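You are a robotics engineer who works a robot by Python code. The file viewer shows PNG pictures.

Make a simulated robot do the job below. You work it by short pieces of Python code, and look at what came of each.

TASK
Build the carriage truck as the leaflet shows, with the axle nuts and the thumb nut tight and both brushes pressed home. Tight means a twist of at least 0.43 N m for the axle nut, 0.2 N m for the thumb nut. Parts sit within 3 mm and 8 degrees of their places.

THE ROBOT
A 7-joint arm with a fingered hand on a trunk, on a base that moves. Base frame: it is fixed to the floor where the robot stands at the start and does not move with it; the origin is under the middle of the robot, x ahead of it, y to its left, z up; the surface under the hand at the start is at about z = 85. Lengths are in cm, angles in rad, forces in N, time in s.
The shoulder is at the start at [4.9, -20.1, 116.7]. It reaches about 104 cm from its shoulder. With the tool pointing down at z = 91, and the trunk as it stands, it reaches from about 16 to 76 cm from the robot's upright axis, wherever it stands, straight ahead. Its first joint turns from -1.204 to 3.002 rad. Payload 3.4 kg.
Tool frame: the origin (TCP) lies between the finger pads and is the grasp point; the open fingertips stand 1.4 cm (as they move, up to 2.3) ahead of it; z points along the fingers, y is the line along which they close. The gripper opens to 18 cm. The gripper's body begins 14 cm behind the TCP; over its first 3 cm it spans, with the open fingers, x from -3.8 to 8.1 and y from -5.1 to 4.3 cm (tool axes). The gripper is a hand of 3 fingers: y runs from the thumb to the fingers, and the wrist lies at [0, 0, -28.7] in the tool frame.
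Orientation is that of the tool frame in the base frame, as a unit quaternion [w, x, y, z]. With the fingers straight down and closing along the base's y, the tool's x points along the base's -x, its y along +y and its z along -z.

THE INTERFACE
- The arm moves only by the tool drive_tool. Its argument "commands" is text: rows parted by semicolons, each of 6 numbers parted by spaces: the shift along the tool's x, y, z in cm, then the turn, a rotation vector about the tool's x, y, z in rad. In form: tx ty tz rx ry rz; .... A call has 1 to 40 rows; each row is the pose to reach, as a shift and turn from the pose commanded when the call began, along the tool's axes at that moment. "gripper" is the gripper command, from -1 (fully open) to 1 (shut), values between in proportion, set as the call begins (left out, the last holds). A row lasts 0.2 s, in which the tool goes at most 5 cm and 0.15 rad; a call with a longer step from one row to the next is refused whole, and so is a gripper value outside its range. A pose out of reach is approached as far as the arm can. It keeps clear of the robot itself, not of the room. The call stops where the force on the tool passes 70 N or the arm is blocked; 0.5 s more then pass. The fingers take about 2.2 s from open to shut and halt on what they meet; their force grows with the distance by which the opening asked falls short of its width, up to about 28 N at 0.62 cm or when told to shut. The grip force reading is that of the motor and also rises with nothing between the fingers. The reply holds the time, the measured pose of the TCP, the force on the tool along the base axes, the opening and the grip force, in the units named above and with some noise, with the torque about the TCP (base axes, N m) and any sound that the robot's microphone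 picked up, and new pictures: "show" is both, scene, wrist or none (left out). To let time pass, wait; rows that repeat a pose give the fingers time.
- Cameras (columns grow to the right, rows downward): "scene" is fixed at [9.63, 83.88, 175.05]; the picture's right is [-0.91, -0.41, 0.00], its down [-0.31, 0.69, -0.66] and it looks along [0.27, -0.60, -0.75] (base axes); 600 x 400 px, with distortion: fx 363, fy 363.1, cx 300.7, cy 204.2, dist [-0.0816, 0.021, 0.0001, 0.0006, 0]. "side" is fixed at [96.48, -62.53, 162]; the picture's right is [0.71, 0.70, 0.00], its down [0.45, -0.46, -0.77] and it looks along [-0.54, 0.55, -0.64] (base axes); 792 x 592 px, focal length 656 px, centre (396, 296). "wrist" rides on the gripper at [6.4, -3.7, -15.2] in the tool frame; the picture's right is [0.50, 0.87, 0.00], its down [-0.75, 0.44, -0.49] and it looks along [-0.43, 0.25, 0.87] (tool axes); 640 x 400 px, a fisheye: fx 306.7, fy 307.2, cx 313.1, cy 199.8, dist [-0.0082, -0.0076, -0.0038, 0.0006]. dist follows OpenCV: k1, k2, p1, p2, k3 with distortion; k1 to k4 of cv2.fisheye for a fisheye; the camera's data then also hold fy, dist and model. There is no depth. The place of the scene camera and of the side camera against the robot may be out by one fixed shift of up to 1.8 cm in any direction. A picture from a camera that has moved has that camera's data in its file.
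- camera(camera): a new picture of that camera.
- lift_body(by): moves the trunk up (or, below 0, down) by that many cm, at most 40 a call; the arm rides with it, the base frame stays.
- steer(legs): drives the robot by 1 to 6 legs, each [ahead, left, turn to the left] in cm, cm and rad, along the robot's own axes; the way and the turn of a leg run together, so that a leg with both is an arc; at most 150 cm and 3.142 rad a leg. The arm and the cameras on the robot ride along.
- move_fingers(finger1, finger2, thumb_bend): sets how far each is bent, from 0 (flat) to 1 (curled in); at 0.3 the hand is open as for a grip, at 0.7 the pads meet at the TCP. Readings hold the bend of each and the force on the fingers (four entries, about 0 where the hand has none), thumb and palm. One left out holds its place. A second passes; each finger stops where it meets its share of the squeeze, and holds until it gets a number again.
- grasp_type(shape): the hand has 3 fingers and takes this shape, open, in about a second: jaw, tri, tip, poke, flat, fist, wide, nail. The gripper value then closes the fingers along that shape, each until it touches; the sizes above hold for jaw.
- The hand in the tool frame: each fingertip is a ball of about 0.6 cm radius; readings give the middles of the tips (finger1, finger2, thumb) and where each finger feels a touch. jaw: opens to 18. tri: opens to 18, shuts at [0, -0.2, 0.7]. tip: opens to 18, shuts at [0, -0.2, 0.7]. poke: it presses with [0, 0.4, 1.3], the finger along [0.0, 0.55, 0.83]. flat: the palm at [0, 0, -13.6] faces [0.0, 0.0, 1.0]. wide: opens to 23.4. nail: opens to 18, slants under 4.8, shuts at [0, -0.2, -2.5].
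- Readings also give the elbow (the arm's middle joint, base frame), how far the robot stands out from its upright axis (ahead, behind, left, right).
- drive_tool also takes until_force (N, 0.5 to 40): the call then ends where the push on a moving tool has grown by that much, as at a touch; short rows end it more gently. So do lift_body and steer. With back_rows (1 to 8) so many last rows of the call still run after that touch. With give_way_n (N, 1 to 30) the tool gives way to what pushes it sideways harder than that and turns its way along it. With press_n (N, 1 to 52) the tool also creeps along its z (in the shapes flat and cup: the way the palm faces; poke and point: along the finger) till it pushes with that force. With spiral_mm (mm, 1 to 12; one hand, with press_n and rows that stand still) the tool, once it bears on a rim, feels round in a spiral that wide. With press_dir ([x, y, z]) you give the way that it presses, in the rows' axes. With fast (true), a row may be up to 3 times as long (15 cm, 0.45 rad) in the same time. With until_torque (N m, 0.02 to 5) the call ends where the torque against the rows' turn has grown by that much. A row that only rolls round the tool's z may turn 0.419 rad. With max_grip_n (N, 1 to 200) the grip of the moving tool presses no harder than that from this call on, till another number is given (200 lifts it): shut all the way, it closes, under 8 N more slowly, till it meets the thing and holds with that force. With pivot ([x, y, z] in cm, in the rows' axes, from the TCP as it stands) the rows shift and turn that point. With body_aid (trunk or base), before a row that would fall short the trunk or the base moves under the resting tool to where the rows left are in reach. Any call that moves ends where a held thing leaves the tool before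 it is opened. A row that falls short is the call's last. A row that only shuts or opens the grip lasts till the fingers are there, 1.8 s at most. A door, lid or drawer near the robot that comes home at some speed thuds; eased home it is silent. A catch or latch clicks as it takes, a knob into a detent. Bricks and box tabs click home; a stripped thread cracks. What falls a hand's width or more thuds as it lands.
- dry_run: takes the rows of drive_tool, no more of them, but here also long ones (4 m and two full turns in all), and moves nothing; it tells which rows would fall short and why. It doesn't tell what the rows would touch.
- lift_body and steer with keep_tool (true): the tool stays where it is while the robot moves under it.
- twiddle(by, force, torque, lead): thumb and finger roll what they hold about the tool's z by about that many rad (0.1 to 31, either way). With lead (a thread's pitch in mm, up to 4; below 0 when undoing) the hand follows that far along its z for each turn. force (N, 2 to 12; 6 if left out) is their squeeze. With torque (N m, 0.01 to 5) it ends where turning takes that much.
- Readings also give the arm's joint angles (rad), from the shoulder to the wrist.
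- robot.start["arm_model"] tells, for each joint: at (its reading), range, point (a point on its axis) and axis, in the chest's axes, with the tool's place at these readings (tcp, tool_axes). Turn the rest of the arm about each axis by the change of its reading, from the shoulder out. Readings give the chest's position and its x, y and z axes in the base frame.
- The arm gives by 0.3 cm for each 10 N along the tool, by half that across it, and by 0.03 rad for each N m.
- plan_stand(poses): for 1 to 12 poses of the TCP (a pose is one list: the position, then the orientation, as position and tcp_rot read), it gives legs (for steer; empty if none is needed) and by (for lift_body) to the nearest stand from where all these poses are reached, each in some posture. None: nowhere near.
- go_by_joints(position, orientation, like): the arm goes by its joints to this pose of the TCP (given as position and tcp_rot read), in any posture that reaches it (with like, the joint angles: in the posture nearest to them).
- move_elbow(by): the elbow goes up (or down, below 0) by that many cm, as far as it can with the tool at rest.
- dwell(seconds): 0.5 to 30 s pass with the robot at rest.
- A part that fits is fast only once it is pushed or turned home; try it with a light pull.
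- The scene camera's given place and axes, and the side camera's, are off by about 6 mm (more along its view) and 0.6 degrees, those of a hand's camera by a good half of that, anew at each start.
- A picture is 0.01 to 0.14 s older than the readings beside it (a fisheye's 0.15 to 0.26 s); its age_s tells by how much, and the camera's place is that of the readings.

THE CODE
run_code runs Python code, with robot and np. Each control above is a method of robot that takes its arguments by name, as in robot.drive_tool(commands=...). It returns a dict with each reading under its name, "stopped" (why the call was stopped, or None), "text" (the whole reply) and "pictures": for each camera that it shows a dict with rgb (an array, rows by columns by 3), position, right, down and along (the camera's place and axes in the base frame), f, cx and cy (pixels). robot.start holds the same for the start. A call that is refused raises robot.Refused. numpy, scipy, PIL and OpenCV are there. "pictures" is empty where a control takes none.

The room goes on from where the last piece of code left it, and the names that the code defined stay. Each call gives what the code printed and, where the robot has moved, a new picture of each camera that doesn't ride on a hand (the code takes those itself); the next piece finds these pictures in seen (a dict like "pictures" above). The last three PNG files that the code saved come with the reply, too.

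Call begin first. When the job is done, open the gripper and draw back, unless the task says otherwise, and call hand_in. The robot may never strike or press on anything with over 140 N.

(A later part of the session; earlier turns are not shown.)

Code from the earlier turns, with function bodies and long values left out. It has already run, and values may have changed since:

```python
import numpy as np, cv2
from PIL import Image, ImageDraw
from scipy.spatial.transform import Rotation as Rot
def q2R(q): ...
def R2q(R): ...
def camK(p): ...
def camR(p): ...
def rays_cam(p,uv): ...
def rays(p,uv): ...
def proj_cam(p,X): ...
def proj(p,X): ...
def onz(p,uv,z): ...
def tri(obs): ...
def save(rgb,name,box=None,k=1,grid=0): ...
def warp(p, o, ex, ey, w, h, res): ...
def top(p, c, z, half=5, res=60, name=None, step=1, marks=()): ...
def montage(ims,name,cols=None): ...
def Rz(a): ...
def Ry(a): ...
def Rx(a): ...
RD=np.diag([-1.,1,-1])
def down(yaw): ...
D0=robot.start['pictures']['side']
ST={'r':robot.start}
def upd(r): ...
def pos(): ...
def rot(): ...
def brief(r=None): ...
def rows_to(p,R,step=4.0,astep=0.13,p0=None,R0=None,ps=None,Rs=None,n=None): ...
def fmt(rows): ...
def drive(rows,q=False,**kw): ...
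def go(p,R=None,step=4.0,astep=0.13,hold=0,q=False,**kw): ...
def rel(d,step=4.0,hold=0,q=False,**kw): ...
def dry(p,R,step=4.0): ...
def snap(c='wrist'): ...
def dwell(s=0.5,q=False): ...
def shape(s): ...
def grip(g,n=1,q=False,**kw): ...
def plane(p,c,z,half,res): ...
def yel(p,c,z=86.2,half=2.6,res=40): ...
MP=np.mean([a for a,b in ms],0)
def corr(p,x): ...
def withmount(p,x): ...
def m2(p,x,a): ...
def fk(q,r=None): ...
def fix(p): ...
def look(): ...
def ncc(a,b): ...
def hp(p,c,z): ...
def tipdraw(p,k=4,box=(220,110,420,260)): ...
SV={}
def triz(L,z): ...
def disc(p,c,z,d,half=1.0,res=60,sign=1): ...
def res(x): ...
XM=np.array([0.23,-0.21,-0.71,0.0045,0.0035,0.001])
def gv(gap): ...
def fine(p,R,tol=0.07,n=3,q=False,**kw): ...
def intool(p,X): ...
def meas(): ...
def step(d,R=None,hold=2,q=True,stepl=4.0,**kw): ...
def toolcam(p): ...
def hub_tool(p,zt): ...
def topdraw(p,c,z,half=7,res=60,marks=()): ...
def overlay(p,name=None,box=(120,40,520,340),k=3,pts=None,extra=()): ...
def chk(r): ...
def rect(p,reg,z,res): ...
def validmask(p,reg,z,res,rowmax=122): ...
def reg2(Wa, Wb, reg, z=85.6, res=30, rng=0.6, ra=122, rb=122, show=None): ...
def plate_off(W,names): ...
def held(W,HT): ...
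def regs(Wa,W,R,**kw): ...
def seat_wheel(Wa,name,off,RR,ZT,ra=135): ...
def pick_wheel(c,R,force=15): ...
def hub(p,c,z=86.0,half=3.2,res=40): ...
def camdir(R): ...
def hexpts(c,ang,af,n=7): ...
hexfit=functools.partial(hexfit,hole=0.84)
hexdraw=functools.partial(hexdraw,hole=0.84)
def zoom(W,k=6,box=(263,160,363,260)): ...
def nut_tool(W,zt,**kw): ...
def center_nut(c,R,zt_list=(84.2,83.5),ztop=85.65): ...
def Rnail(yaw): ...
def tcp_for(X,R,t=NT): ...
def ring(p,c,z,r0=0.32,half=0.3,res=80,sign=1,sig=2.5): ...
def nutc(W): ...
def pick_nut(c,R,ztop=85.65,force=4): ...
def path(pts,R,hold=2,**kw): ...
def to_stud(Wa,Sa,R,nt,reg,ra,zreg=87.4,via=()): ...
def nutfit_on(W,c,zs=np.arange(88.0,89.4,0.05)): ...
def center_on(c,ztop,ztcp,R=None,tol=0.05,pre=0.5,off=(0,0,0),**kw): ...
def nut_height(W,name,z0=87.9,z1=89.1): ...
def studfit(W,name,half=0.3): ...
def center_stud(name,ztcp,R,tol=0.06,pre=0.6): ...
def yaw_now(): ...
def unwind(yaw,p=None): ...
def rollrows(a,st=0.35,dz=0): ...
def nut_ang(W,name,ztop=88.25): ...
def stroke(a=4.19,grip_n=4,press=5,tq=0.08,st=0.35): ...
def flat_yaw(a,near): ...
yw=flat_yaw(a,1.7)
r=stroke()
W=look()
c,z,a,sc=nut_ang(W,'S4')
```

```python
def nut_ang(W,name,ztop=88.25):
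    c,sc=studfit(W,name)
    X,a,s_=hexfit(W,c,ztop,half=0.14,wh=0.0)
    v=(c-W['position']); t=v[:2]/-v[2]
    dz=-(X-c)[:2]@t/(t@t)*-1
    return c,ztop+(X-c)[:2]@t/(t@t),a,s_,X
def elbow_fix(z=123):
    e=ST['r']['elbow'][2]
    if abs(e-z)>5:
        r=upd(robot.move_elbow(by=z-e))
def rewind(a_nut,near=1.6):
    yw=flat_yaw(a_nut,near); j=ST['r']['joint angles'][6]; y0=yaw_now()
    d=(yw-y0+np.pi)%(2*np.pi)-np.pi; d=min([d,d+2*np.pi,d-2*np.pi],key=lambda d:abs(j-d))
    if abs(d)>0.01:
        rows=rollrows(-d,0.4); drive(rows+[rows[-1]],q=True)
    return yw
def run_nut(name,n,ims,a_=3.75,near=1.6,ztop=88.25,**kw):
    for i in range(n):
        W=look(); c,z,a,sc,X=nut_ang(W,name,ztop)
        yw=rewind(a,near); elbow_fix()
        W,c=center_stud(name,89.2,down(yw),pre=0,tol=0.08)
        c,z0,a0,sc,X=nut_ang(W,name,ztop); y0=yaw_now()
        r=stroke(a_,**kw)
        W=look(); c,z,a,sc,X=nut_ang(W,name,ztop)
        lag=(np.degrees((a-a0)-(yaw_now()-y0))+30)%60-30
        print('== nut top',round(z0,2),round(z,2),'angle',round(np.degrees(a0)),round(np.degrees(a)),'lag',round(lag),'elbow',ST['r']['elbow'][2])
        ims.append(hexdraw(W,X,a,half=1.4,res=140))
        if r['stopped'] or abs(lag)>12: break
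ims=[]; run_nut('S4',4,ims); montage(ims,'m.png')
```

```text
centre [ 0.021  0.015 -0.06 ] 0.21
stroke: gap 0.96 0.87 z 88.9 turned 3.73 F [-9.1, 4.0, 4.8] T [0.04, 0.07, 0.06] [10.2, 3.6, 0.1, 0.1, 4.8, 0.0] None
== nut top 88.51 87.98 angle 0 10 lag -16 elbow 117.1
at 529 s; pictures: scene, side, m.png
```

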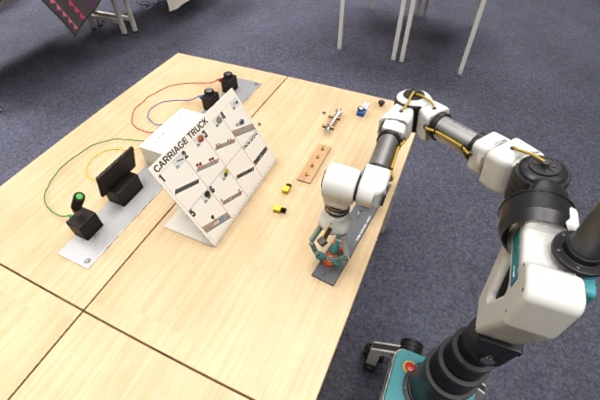

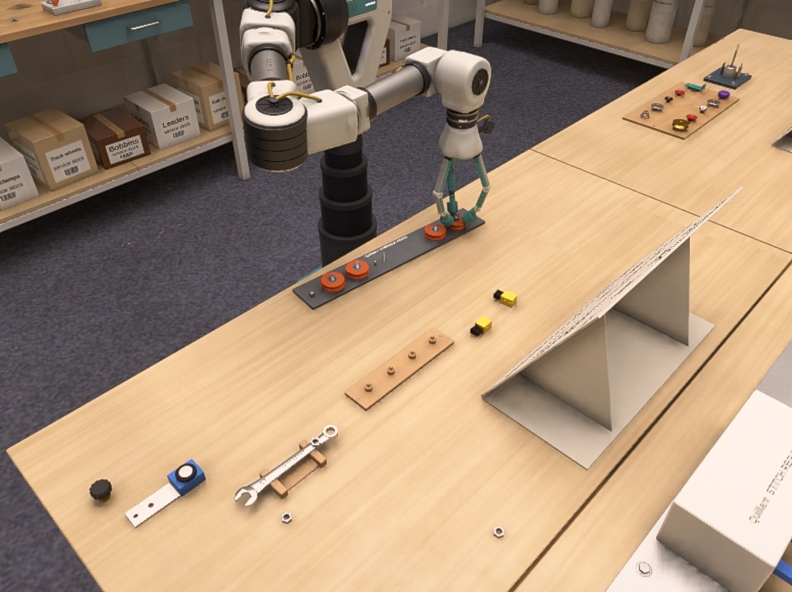

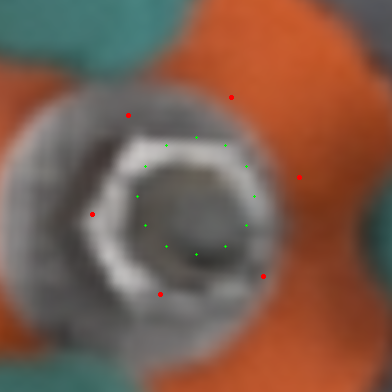

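```python
step([0,0,3],stepl=1.5)
unwind(1.0)
r=grip(-0.3,q=True)
def view_at(X,dist,elev,az,roll=0):
    # camera at dist from X, looking at it; az: direction from X to the camera
    d=np.array([np.cos(az)*np.cos(elev),np.sin(az)*np.cos(elev),np.sin(elev)])
    yaw=az-np.radians(210)
    tilt=(np.pi/2-elev)-np.radians(22)
    ax=np.cross([0,0,1],d); ax/=np.linalg.norm(ax)
    R=Rot.from_rotvec(ax*tilt).as_matrix()@down(yaw)
    return np.array(X)+d*dist-R@(MP+XM[:3]),R
ims=[]
for az in [np.radians(270),np.radians(200)]:
    p,R=view_at([24.44,27.92,88],21.5,np.radians(42),az); print(p,[ (p+R@np.array(t)).round(1) for t in ST['r']['fingertips']])
```

```text
t 536.3 p [24.72, 27.84, 91.98] z [-0.004 -0.002 -1.   ] yaw 0.999 F [-0.5, -0.3, -0.2] T [0.01, 0.0, 0.03] gap 2.43 gf 0.0 ff [0.1, 0.0, 0.1, 0.0, 0.0, 0.1] stop None
[1.553, 0.716, -1.504, 2.318, 1.546, -1.627, -0.969] [15.84, -7.39, 119.03]
[24.34  25.897 91.503] [array([18.8, 23.3, 89.4]), array([24.4, 32. , 93.7]), array([29.9, 23.3, 89.5])]
[22.504 27.322 91.503] [array([18.2, 31.6, 89.4]), array([28.3, 29.4, 93.7]), array([22. , 21.2, 89.5])]
at 538 s; pictures: scene, side
```

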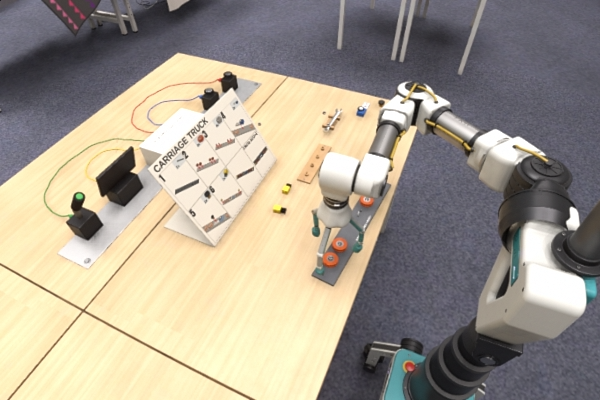

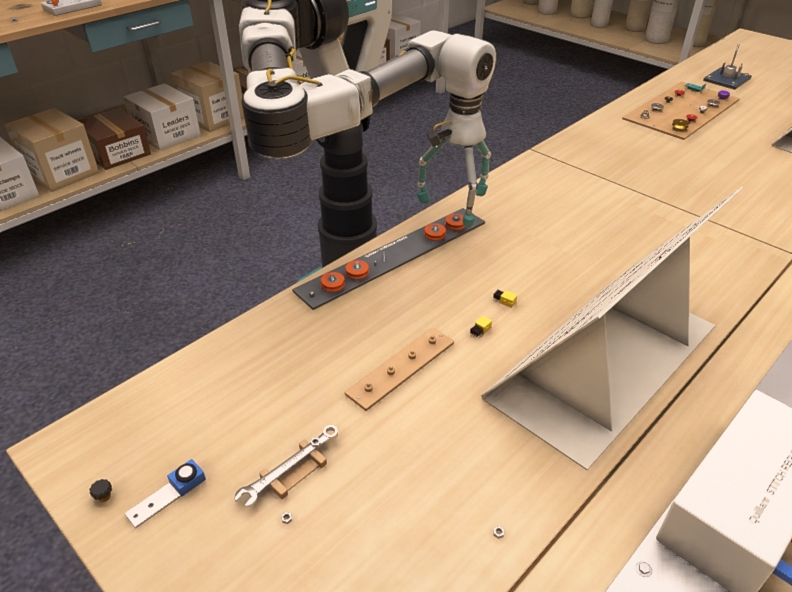

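```python
grip(0.72,q=True)
go([37,32,92],down(1.05),q=True); go([37,32,87.3],down(1.05),hold=2)
def facing(p,X,half=2.6,res=130,n=1):
    d=np.array(p['position'])-X; d/=np.linalg.norm(d); ex=np.cross([0,0,1],d); ex/=np.linalg.norm(ex); ey=-np.cross(d,ex)
    return Image.fromarray(warp(p,X-ex*half-ey*half,ex,ey,2*half,2*half,res)),d
def look_avg(n=4):
    W=look(); a=W['rgb'].astype(float)
    for i in range(n-1): a+=snap()['rgb']
    W['rgb']=(a/n).astype(np.uint8); return W
W=look_avg(); im1,d=facing(W,np.array([24.44,27.92,88.0])); print(d); im2,d=facing(W,np.array([23.85,22.15,88.0]))
montage([im1,im2],'m.png'); Wside=W
```

```text
t 542.5 p [37.17, 32.11, 87.39] z [-0.002 -0.001 -1.   ] yaw 1.052 F [-0.5, 0.3, -0.1] T [0.02, 0.03, 0.0] gap 2.32 gf 0.0 ff [0.1, 0.0, 0.0, 0.1, 0.0, 0.0] stop None
[ 0.633 -0.176  0.754]
at 542 s; pictures: scene, side, m.png
```

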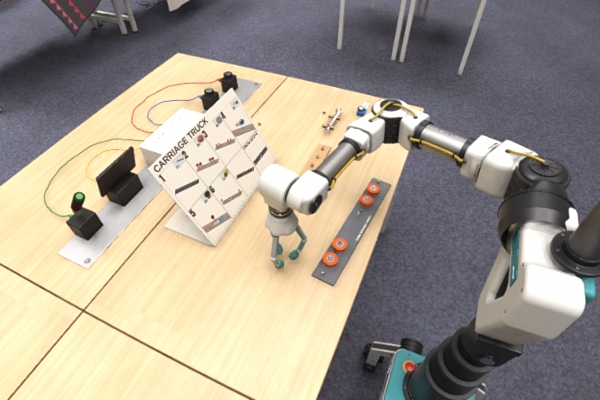

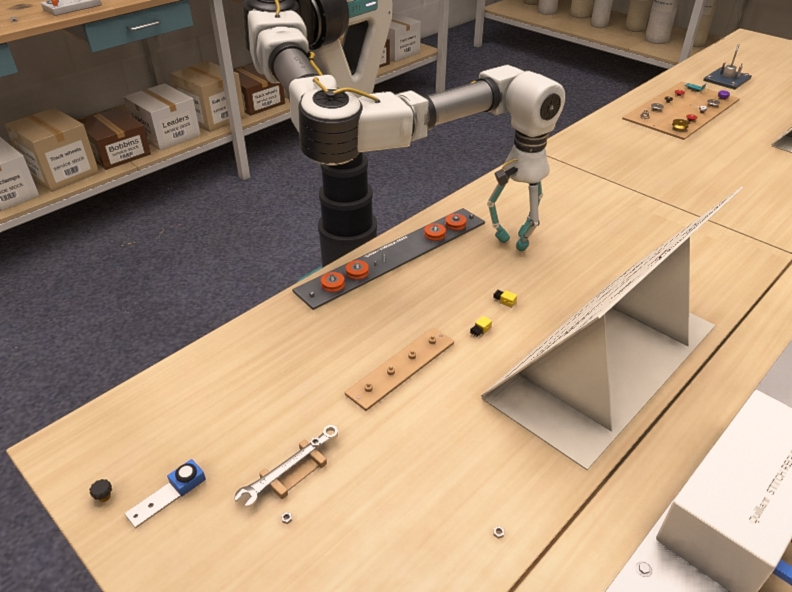

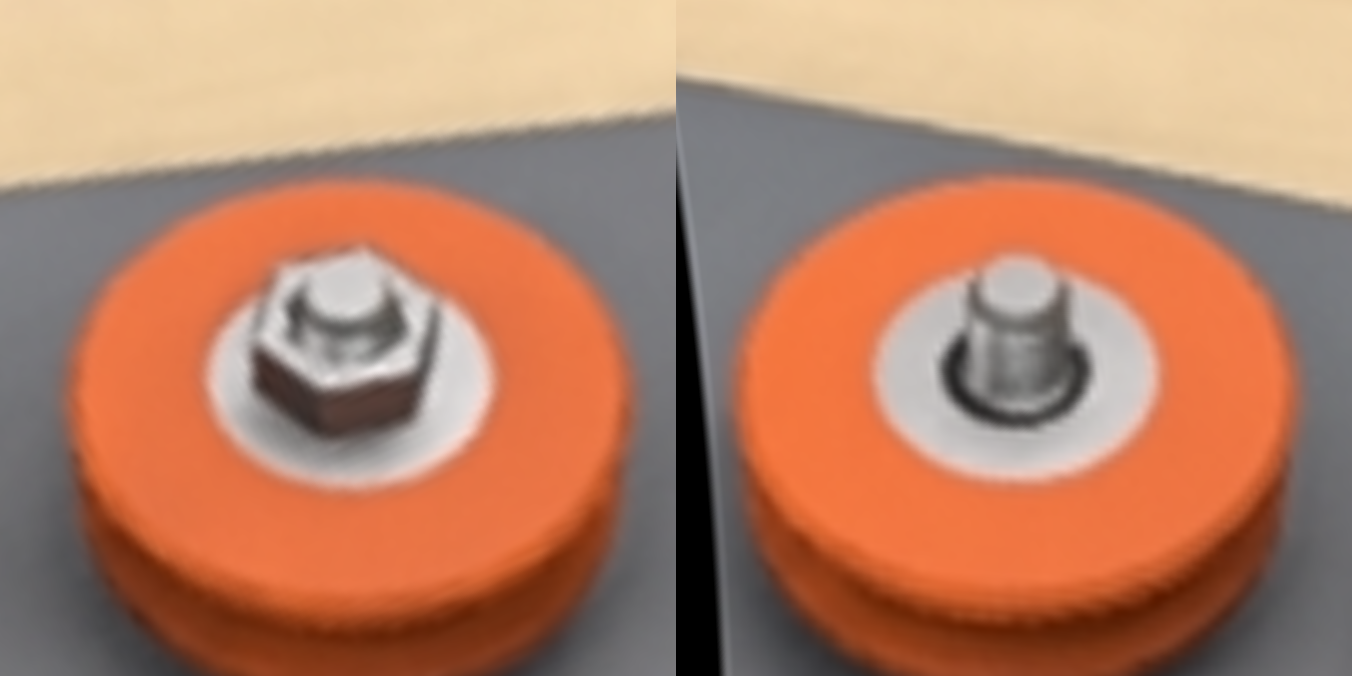

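```python
go([37,30,98],down(1.05),q=True); go([32,22,100],down(-0.52),q=True)
r=upd(robot.steer(legs=[[0,-49,0],[19,0,0]])); brief(r); print(r['robot x, y, heading'],r['elbow'])
r=shape('nail'); grip(0.55,q=True)
BV=[]
for (x,y,z,yaw) in [(46,-14,88,-0.52),(46,-14,88,1.05),(46,-14,88,-2.1)]:
    if yaw==-2.1: unwind(yaw)
    go([x,y,z],down(yaw),hold=2); BV.append(look_avg(2))
montage([top(w,(45.5,-13),86,half=(3,7),res=70) for w in BV],'m.png',1)
```

```text
t 551.9 p [51.3, -27.82, 99.82] z [-0.002  0.001 -1.   ] yaw -0.522 F [0.1, -0.8, 0.1] T [0.03, -0.02, -0.01] gap 2.34 gf 0.1 ff [0.1, 0.0, 0.0, 0.1, 0.1, 0.1] stop None
[0.11, -14.1, -0.001] [32.98, -59.16, 123.93]
t 552.8 p [51.4, -27.69, 99.87] z [-0.002 -0.001 -1.   ] yaw -0.522 F [0.0, -0.1, 0.8] T [-0.03, -0.01, 0.02] gap 17.81 gf 0.2 ff [0.0, 0.0, 0.1, 0.0, 0.0, 0.1] stop None
t 556.9 p [45.93, -14.02, 88.14] z [-0.003 -0.003 -1.   ] yaw -0.522 F [-0.4, 0.4, -0.4] T [0.01, 0.03, -0.01] gap 3.99 gf 0.1 ff [0.1, 0.0, 0.1, 0.0, 0.1, 0.0] stop None
t 560.1 p [45.96, -13.9, 87.98] z [ 0.     0.007 -1.   ] yaw 1.054 F [-0.2, -0.1, -0.5] T [0.0, -0.01, -0.02] gap 3.99 gf 0.0 ff [0.1, 0.0, 0.0, 0.0, 0.0, 0.1] stop None
t 566.6 p [45.92, -13.87, 87.89] z [-0.     0.004 -1.   ] yaw -2.102 F [-0.3, -0.4, -0.7] T [-0.02, 0.0, -0.03] gap 3.99 gf 0.0 ff [0.0, 0.1, 0.0, 0.0, 0.0, 0.0] stop None
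[1.473, 0.508, -1.536, 2.164, 1.431, -1.613, 2.183] [38.59, -49.73, 115.98]
t 567.3 p [46.14, -13.9, 88.11] z [ 0.005 -0.001 -1.   ] yaw -2.102 F [-0.1, -0.7, -0.4] T [-0.02, 0.01, 0.01] gap 3.99 gf 0.0 ff [0.0, 0.0, 0.0, 0.0, 0.0, 0.0] stop None
at 567 s; pictures: scene, side, m.png
```

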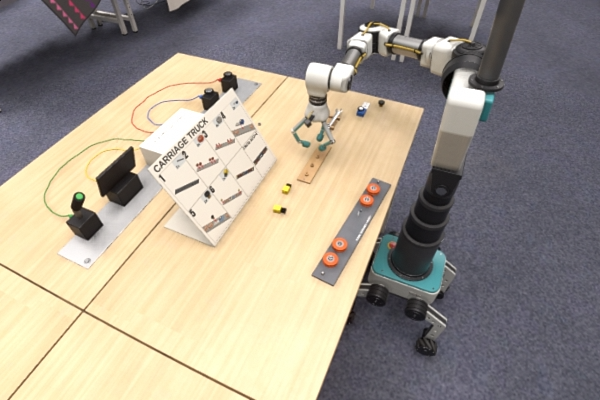

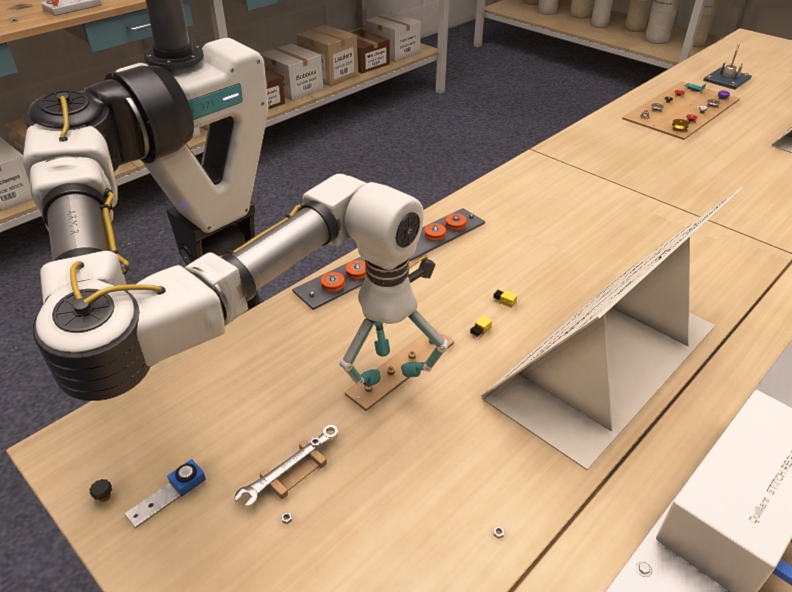

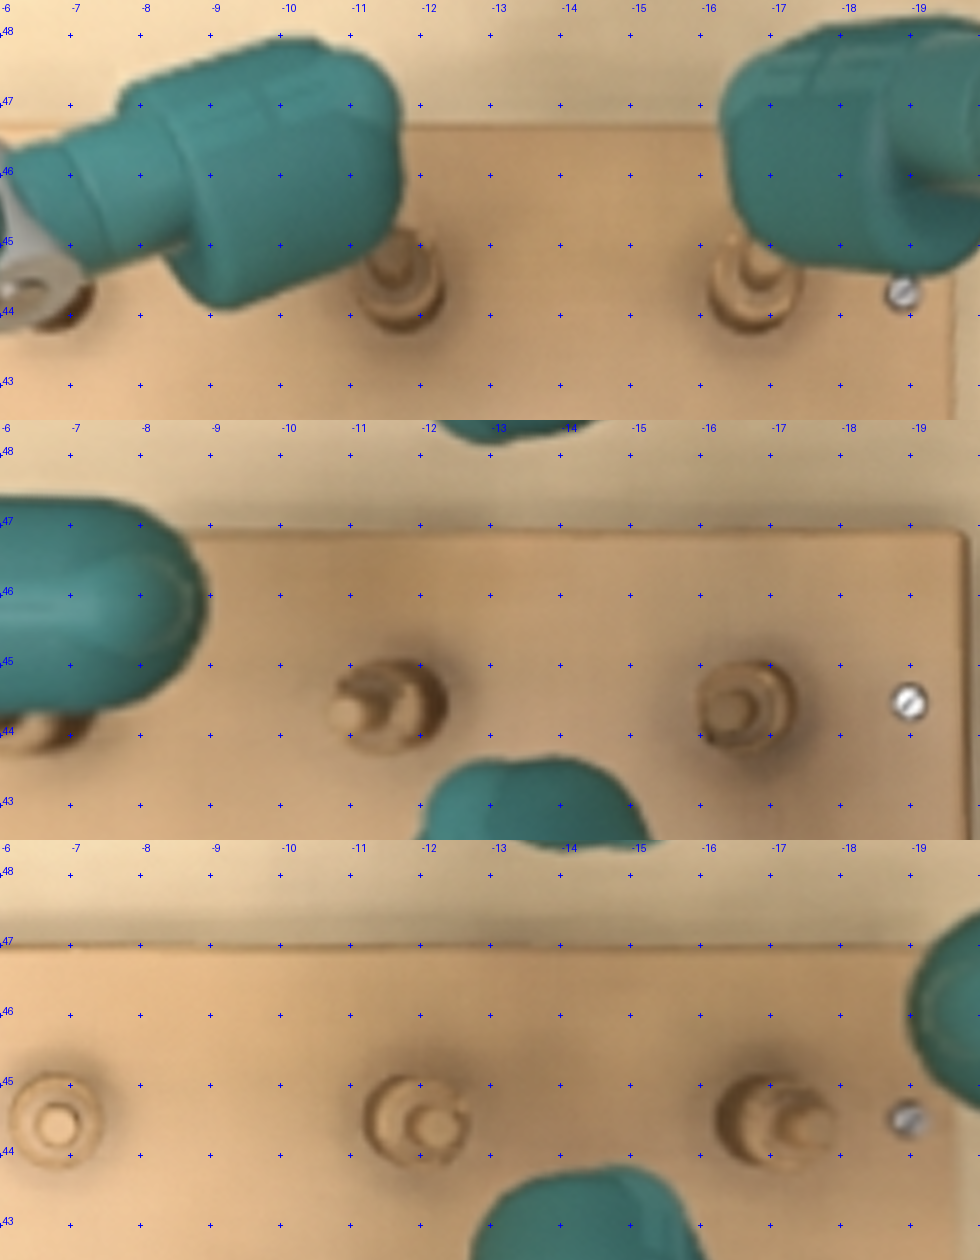

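```python
print('peg1',triz([(BV[1],(44.35,-16.35)),(BV[2],(44.42,-17.55))],86))
print('peg2',triz([(BV[1],(44.35,-10.95)),(BV[2],(44.4,-12.25))],86))
print('col2',triz([(BV[1],(44.4,-11.45)),(BV[2],(44.47,-11.97))],86))
print('screw',triz([(BV[1],(44.47,-18.98)),(BV[2],(44.5,-18.95)),(BV[0],(44.32,-18.88))],86))
step([0,0,4]); unwind(-0.52)
N3=onz(D0,(498,532),85.6)[0]+[-0.8,-0.6,0]
print(robot.dry_run(commands=fmt(rows_to([N3[0],N3[1],83.1],Rnail(-0.52),step=10)))['text'])
go([N3[0],N3[1],89],down(-0.52),hold=2); print(ST['r']['joint angles'],ST['r']['elbow'])
W=look(); c,a,sc=hexfit(W,N3,85.65,half=1.2); print(c,np.degrees(a),sc)
montage([hexdraw(W,c,a),save(W['rgb'],None)],'m.png')
```

```text
peg1 (array([ 44.504, -16.738,  87.285]), [0.029449211676255038, 0.02944921167625861])
peg2 (array([ 44.503, -11.784,  87.379]), [0.019859081429938436, 0.019859081429939078])
col2 (array([ 44.487, -11.785,  86.578]), [0.03243519118169928, 0.032435191181696126])
screw (array([ 44.442, -18.969,  85.865]), [0.018230385410040507, 0.07995480037010216, 0.08520462565576133])
t 571.4 p [46.14, -13.95, 92.27] z [ 0.003  0.003 -1.   ] yaw -0.514 F [0.0, -0.8, 0.6] T [0.01, 0.02, 0.01] gap 3.99 gf 0.1 ff [0.1, 0.1, 0.1, 0.1, 0.0, 0.0] stop None
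[1.564, 0.511, -1.496, 2.171, 1.543, -1.639, 0.604] [38.9, -49.52, 118.76]
every row is in reach
fingertips at the last pose, as now bent (base frame): [[72.3, -19.9, 85.4], [76.3, -22.2, 85.4], [72.4, -24.4, 85.7]]
t 573.7 p [73.38, -22.47, 89.04] z [ 0.001 -0.004 -1.   ] yaw -0.522 F [-0.6, -0.2, 0.1] T [0.0, -0.01, 0.0] gap 3.99 gf 0.1 ff [0.0, 0.0, 0.1, 0.1, 0.1, 0.0] stop None
[1.546, 0.281, -1.511, 1.101, 1.48, -1.571, -0.227] [41.63, -41.28, 118.58]
[ 74.027 -21.767  85.65 ] 40.0 0.4475786715329629
at 574 s; pictures: scene, side, m.png
```

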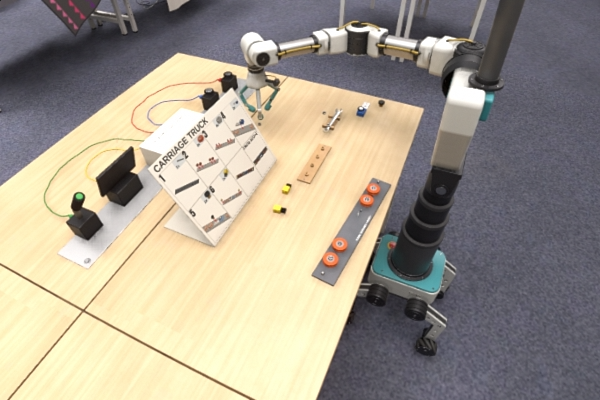

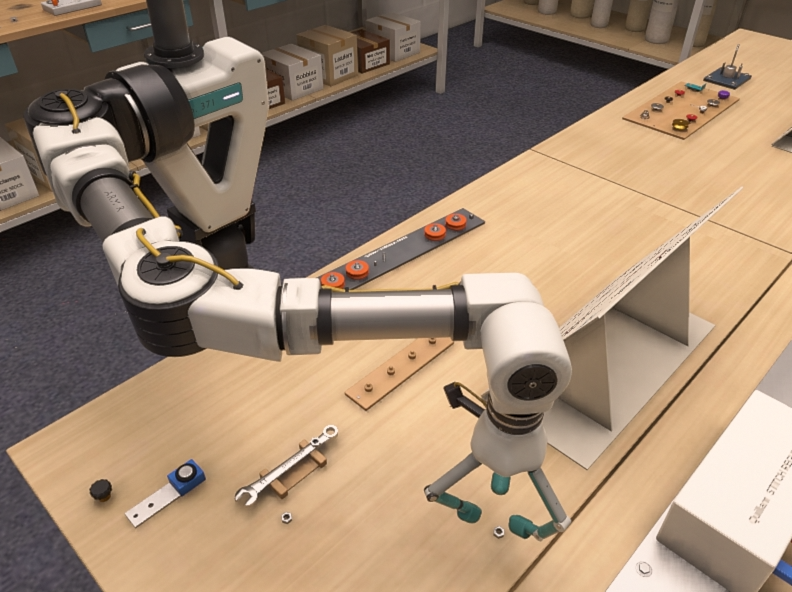

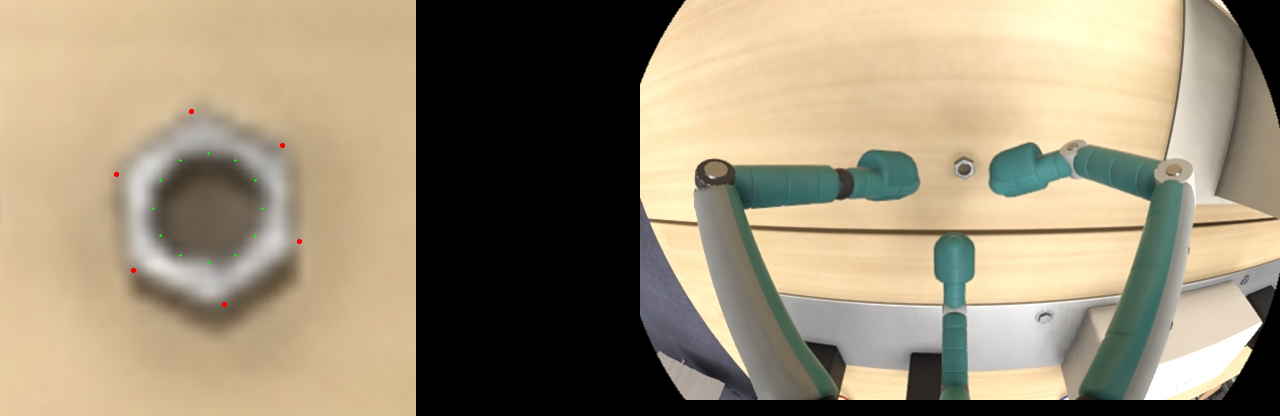

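```python
N3=c; A3=np.radians(33)
PEG=[np.array([44.5,y,87.33]) for y in (-16.75,-11.78,-6.8,-1.8)]
Rn=Rnail(A3-np.pi/6)
def rehearse(S,R,r0=0.22):
    go(tcp_for(S+[0,0,3.5],R),R,hold=1,gripper=0.73,q=True)
    go(tcp_for(S+[0,0,1.1],R),R,step=0.5,hold=2)
    Wa=look_avg(3); X,sc=ring(Wa,S,S[2],r0=r0); print(X,sc)
    return Wa,X
Wa,Sa=rehearse(PEG[0],Rn)
overlay(Wa,'w.png',box=(60,0,580,330),k=2.5,pts={'peg':Sa})
top(Wa,Sa,Sa[2],half=1.2,res=250,marks=[(Sa[0],Sa[1],0.22)],name='m.png')
print(reg2(Wa,Wa,(41,48,-21.5,-17.5),z=85.8,rng=0.4,ra=152,rb=152,show='a.png'))
```

```text
t 577.6 p [44.36, -17.12, 86.14] z [-0.    -0.068 -0.998] yaw 0.054 F [0.3, 0.3, -0.5] T [-0.01, -0.01, 0.0] gap 2.49 gf 0.0 ff [0.0, 0.0, 0.0, 0.1, 0.0, 0.0] stop None
[ 44.525 -16.75   87.33 ] 0.14334849606700803
(array([0., 0., 0.]), 1.0)
at 578 s; pictures: scene, side, w.png, m.png, a.png
```

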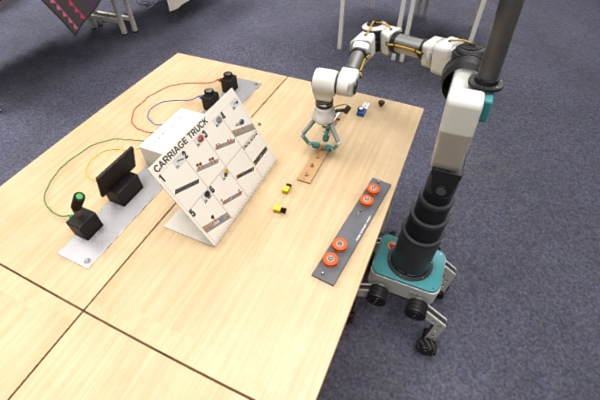

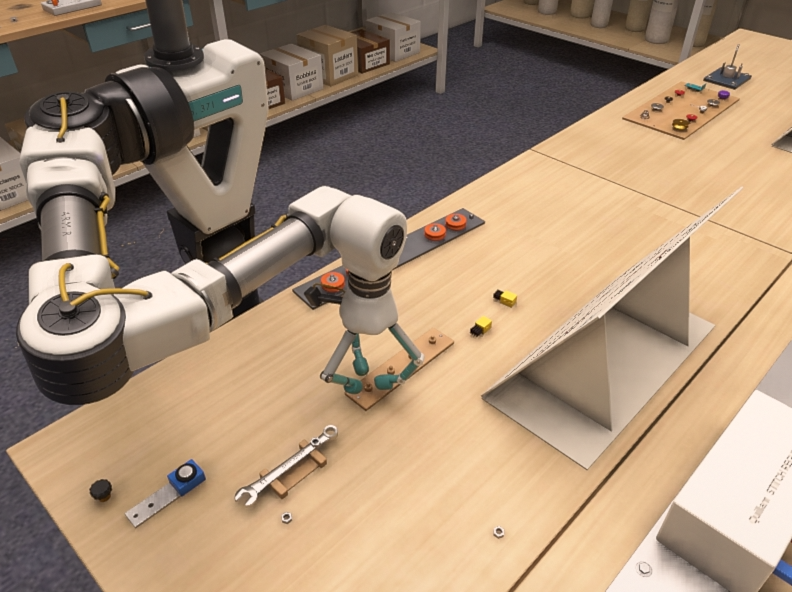

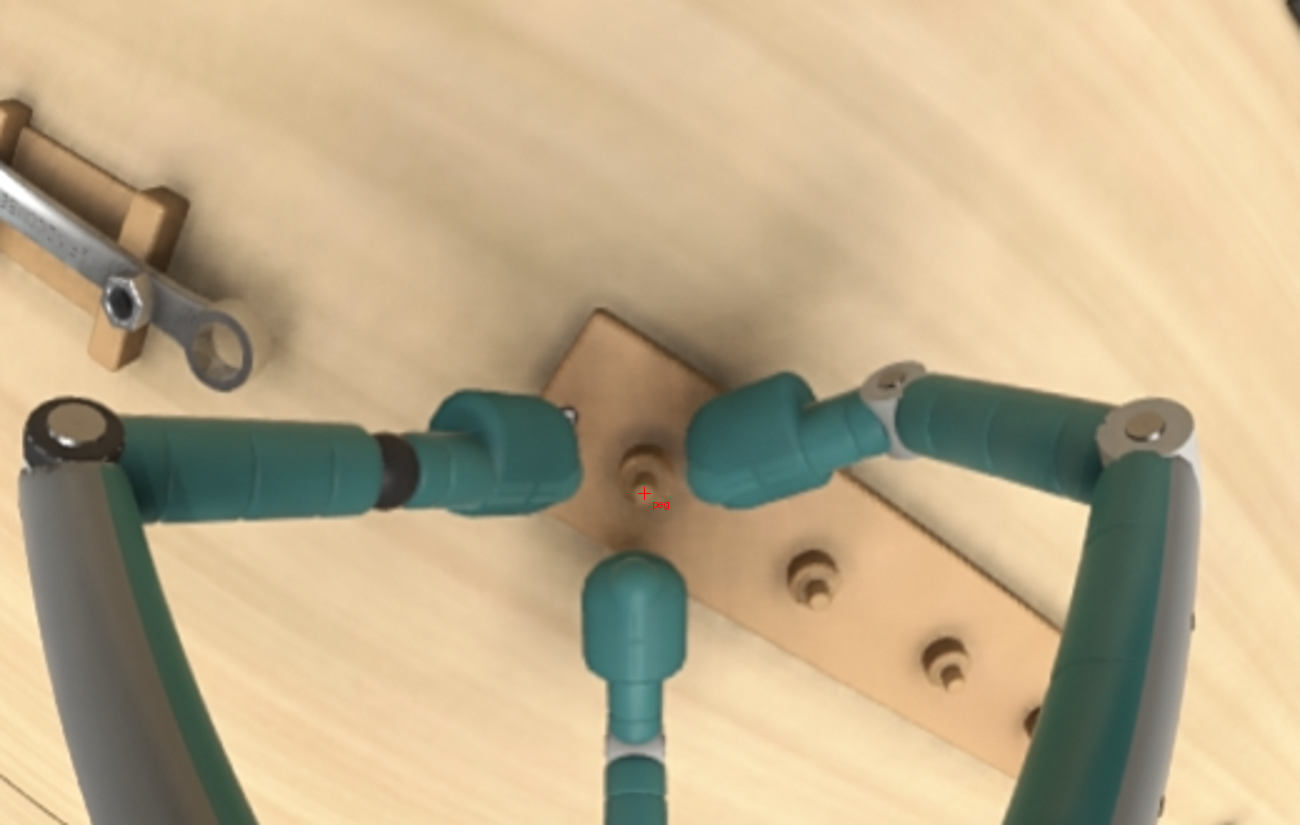

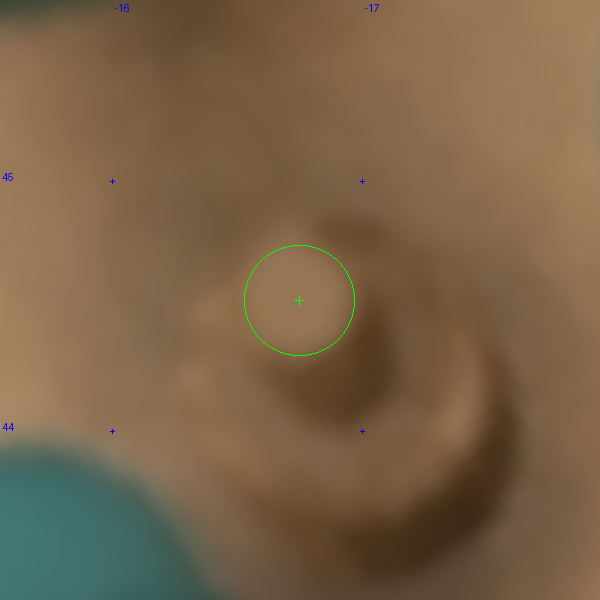

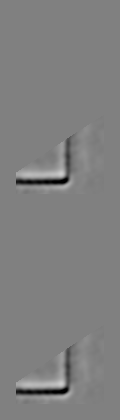

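```python
def to_peg(Wa,Sa,R,nt,reg,ra,zreg,via=(),tol=0.09):
    p0=pos(); hi=tcp_for(Sa+[0,0,1.5],R,nt); lo=tcp_for(Sa+[0,0,1.05],R,nt)
    pts=[(p0+[0,0,0.8],0.8)]
    for v in via: pts.append((v,3.0))
    pl=np.array(pts[-1][0]); pts+=[([pl[0],pl[1],hi[2]],1.5),(hi,2.5),(lo,0.3)]
    r=chk(path(pts,R))
    for it in range(3):
        W=look(); dd,sc=reg2(Wa,W,reg,z=zreg,rng=0.5,ra=ra,rb=ra)
        e=Sa+dd-(W['TP']+W['TR']@nt); print('err',e,round(sc,2),ST['r']['finger_gap'])
        if np.hypot(*e[:2])<tol: break
        e[2]=0; chk(step(e,hold=1))
    return W,e
step([0,0,3])
go(tcp_for(N3+[0,0,5],Rn),Rn,q=True)
W,nt=pick_nut(N3,Rn,force=3); ims=[zoom(W,5)]
z0=pos()[2]+0.9
W,e=to_peg(Wa,Sa,Rn,nt,(41,48,-21.5,-17.5),152,85.8,via=[[54,-17,z0]]); ims.append(zoom(W,5))
r=step([0,0,-1.0],stepl=0.15,until_force=1.5,q=False)
W=look(); ims.append(zoom(W,5)); print(W['TP']+W['TR']@nt, r.get('touch'))
montage(ims,'m.png')
```

```text
nut [-0.078  0.025 -0.283] 34 0.53
 nut [ 0.027  0.009 -0.24 ] 34 0.58
[1.8, 1.2, 0.0, 0.1, 0.0, 0.0] [[1.06, 0.84, -1.94], [-1.22, 0.94, -1.87], None]
t 590.6 p [73.91, -21.98, 83.19] z [ 0.006 -0.068 -0.998] yaw 0.058 F [-0.3, 0.2, 5.1] T [0.03, -0.03, 0.03] gap 1.23 gf 2.5 ff [4.7, 4.3, 0.1, 0.0, 2.8, 0.0] stop None
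[[0.99, 0.49, -2.58], [-0.95, 0.64, -2.62], [0.02, -1.16, -2.58]] [[1.01, 0.72, -2.35], [-0.91, 0.62, -2.34], [0.05, -0.73, -2.28]]
 held at [-0.059  0.039 -2.519] 32 0.48112221821181456
t 594.9 p [44.48, -16.89, 85.69] z [-0.006 -0.074 -0.997] yaw 0.048 F [-0.1, -0.1, 0.1] T [0.02, -0.01, 0.0] gap 1.16 gf 3.4 ff [1.9, 1.9, 0.0, 0.1, 1.6, 0.0] stop None
err [-0.062  0.017 -0.846] 0.98 1.16
t 597.1 p [44.56, -16.88, 84.79] z [-0.002 -0.072 -0.997] yaw 0.048 F [-1.0, -0.3, 0.2] T [-0.01, -0.02, 0.0] gap 1.19 gf 2.6 ff [2.4, 2.2, 0.0, 0.1, 2.0, 0.0] stop stopped in row 8: the force on the tool changed by as much as was asked; the commanded pose now lies on the row's line, as far along as the tool got
[ 44.612 -16.592  87.301] [[0.52, 0.35, -2.51], [-0.58, 0.21, -2.65], [0.03, -0.68, -2.45]]
at 597 s; pictures: scene, side, m.png
```

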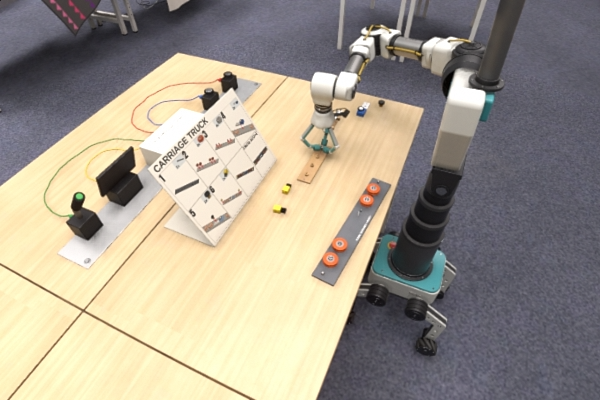

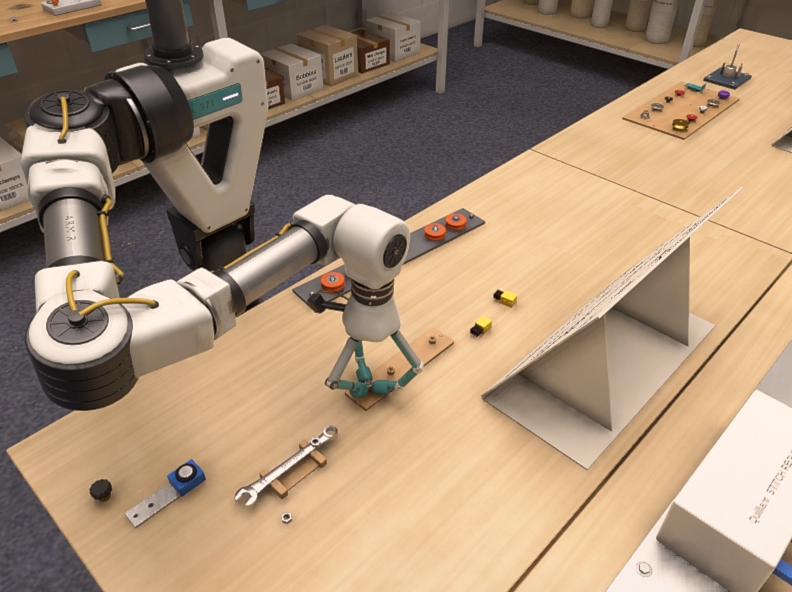

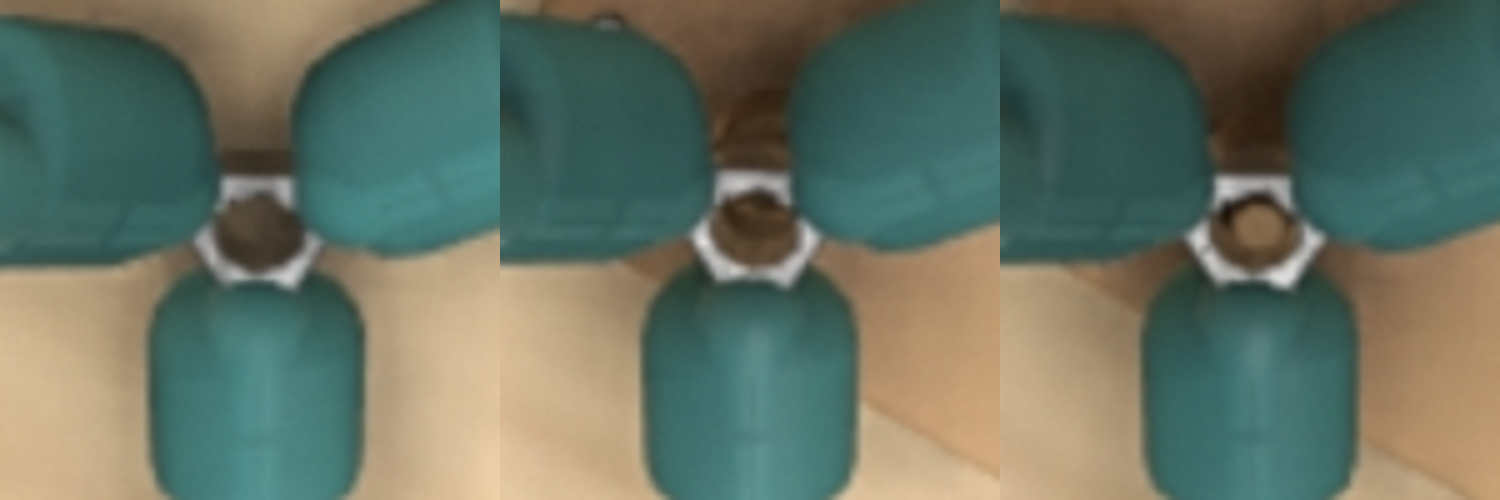

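```python
grip(0.73); step([0,0,3.5],stepl=1.5)
Rp=Rnail(-0.52)
Wa,Sa=rehearse(PEG[2],Rp)
overlay(Wa,'w.png',box=(60,0,580,330),k=2,pts={'peg':Sa})
im0=top(Wa,Sa,Sa[2],half=1.2,res=170,marks=[(Sa[0],Sa[1],0.22)])
step([0,0,4])
N2=onz(SV['sp'],(365/1.5,254/1.5),85.65)[0]; print(N2)
go([N2[0],N2[1],90],down(-0.52),gripper=0.6,q=True); go([N2[0],N2[1],87],down(-0.52),hold=2)
W=look_avg(2); c,a,sc=hexfit(W,N2,85.65,half=0.8,af=1.27); print(c,np.degrees(a),sc)
montage([im0,hexdraw(W,c,a)],'m.png'); top(W,(50,-36),86.5,half=(8,10),res=50,name='t.png')
```

```text
t 598.6 p [44.58, -16.89, 84.78] z [-0.004 -0.072 -0.997] yaw 0.05 F [-0.6, 0.9, 0.0] T [-0.02, -0.02, 0.0] gap 2.42 gf 0.1 ff [0.0, 0.0, 0.0, 0.0, 0.0, 0.0] stop None
t 603.0 p [44.53, -7.31, 85.9] z [-0.035 -0.061 -0.998] yaw -0.52 F [-0.1, 0.3, 0.0] T [0.02, -0.01, 0.01] gap 2.45 gf 0.0 ff [0.0, 0.0, 0.0, 0.0, 0.0, 0.0] stop None
[44.4   -6.725 87.33 ] 0.1436393454771021
[ 52.646 -39.46   85.65 ]
t 607.2 p [52.85, -39.58, 87.38] z [ 0.002 -0.001 -1.   ] yaw -0.518 F [0.5, -0.4, 1.2] T [-0.01, 0.01, 0.0] gap 3.61 gf 0.1 ff [0.0, 0.0, 0.0, 0.0, 0.0, 0.1] stop None
[ 52.646 -39.693  85.65 ] 58.00000000000001 0.5356380712171973
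at 607 s; pictures: scene, side, w.png, m.png, t.png
```

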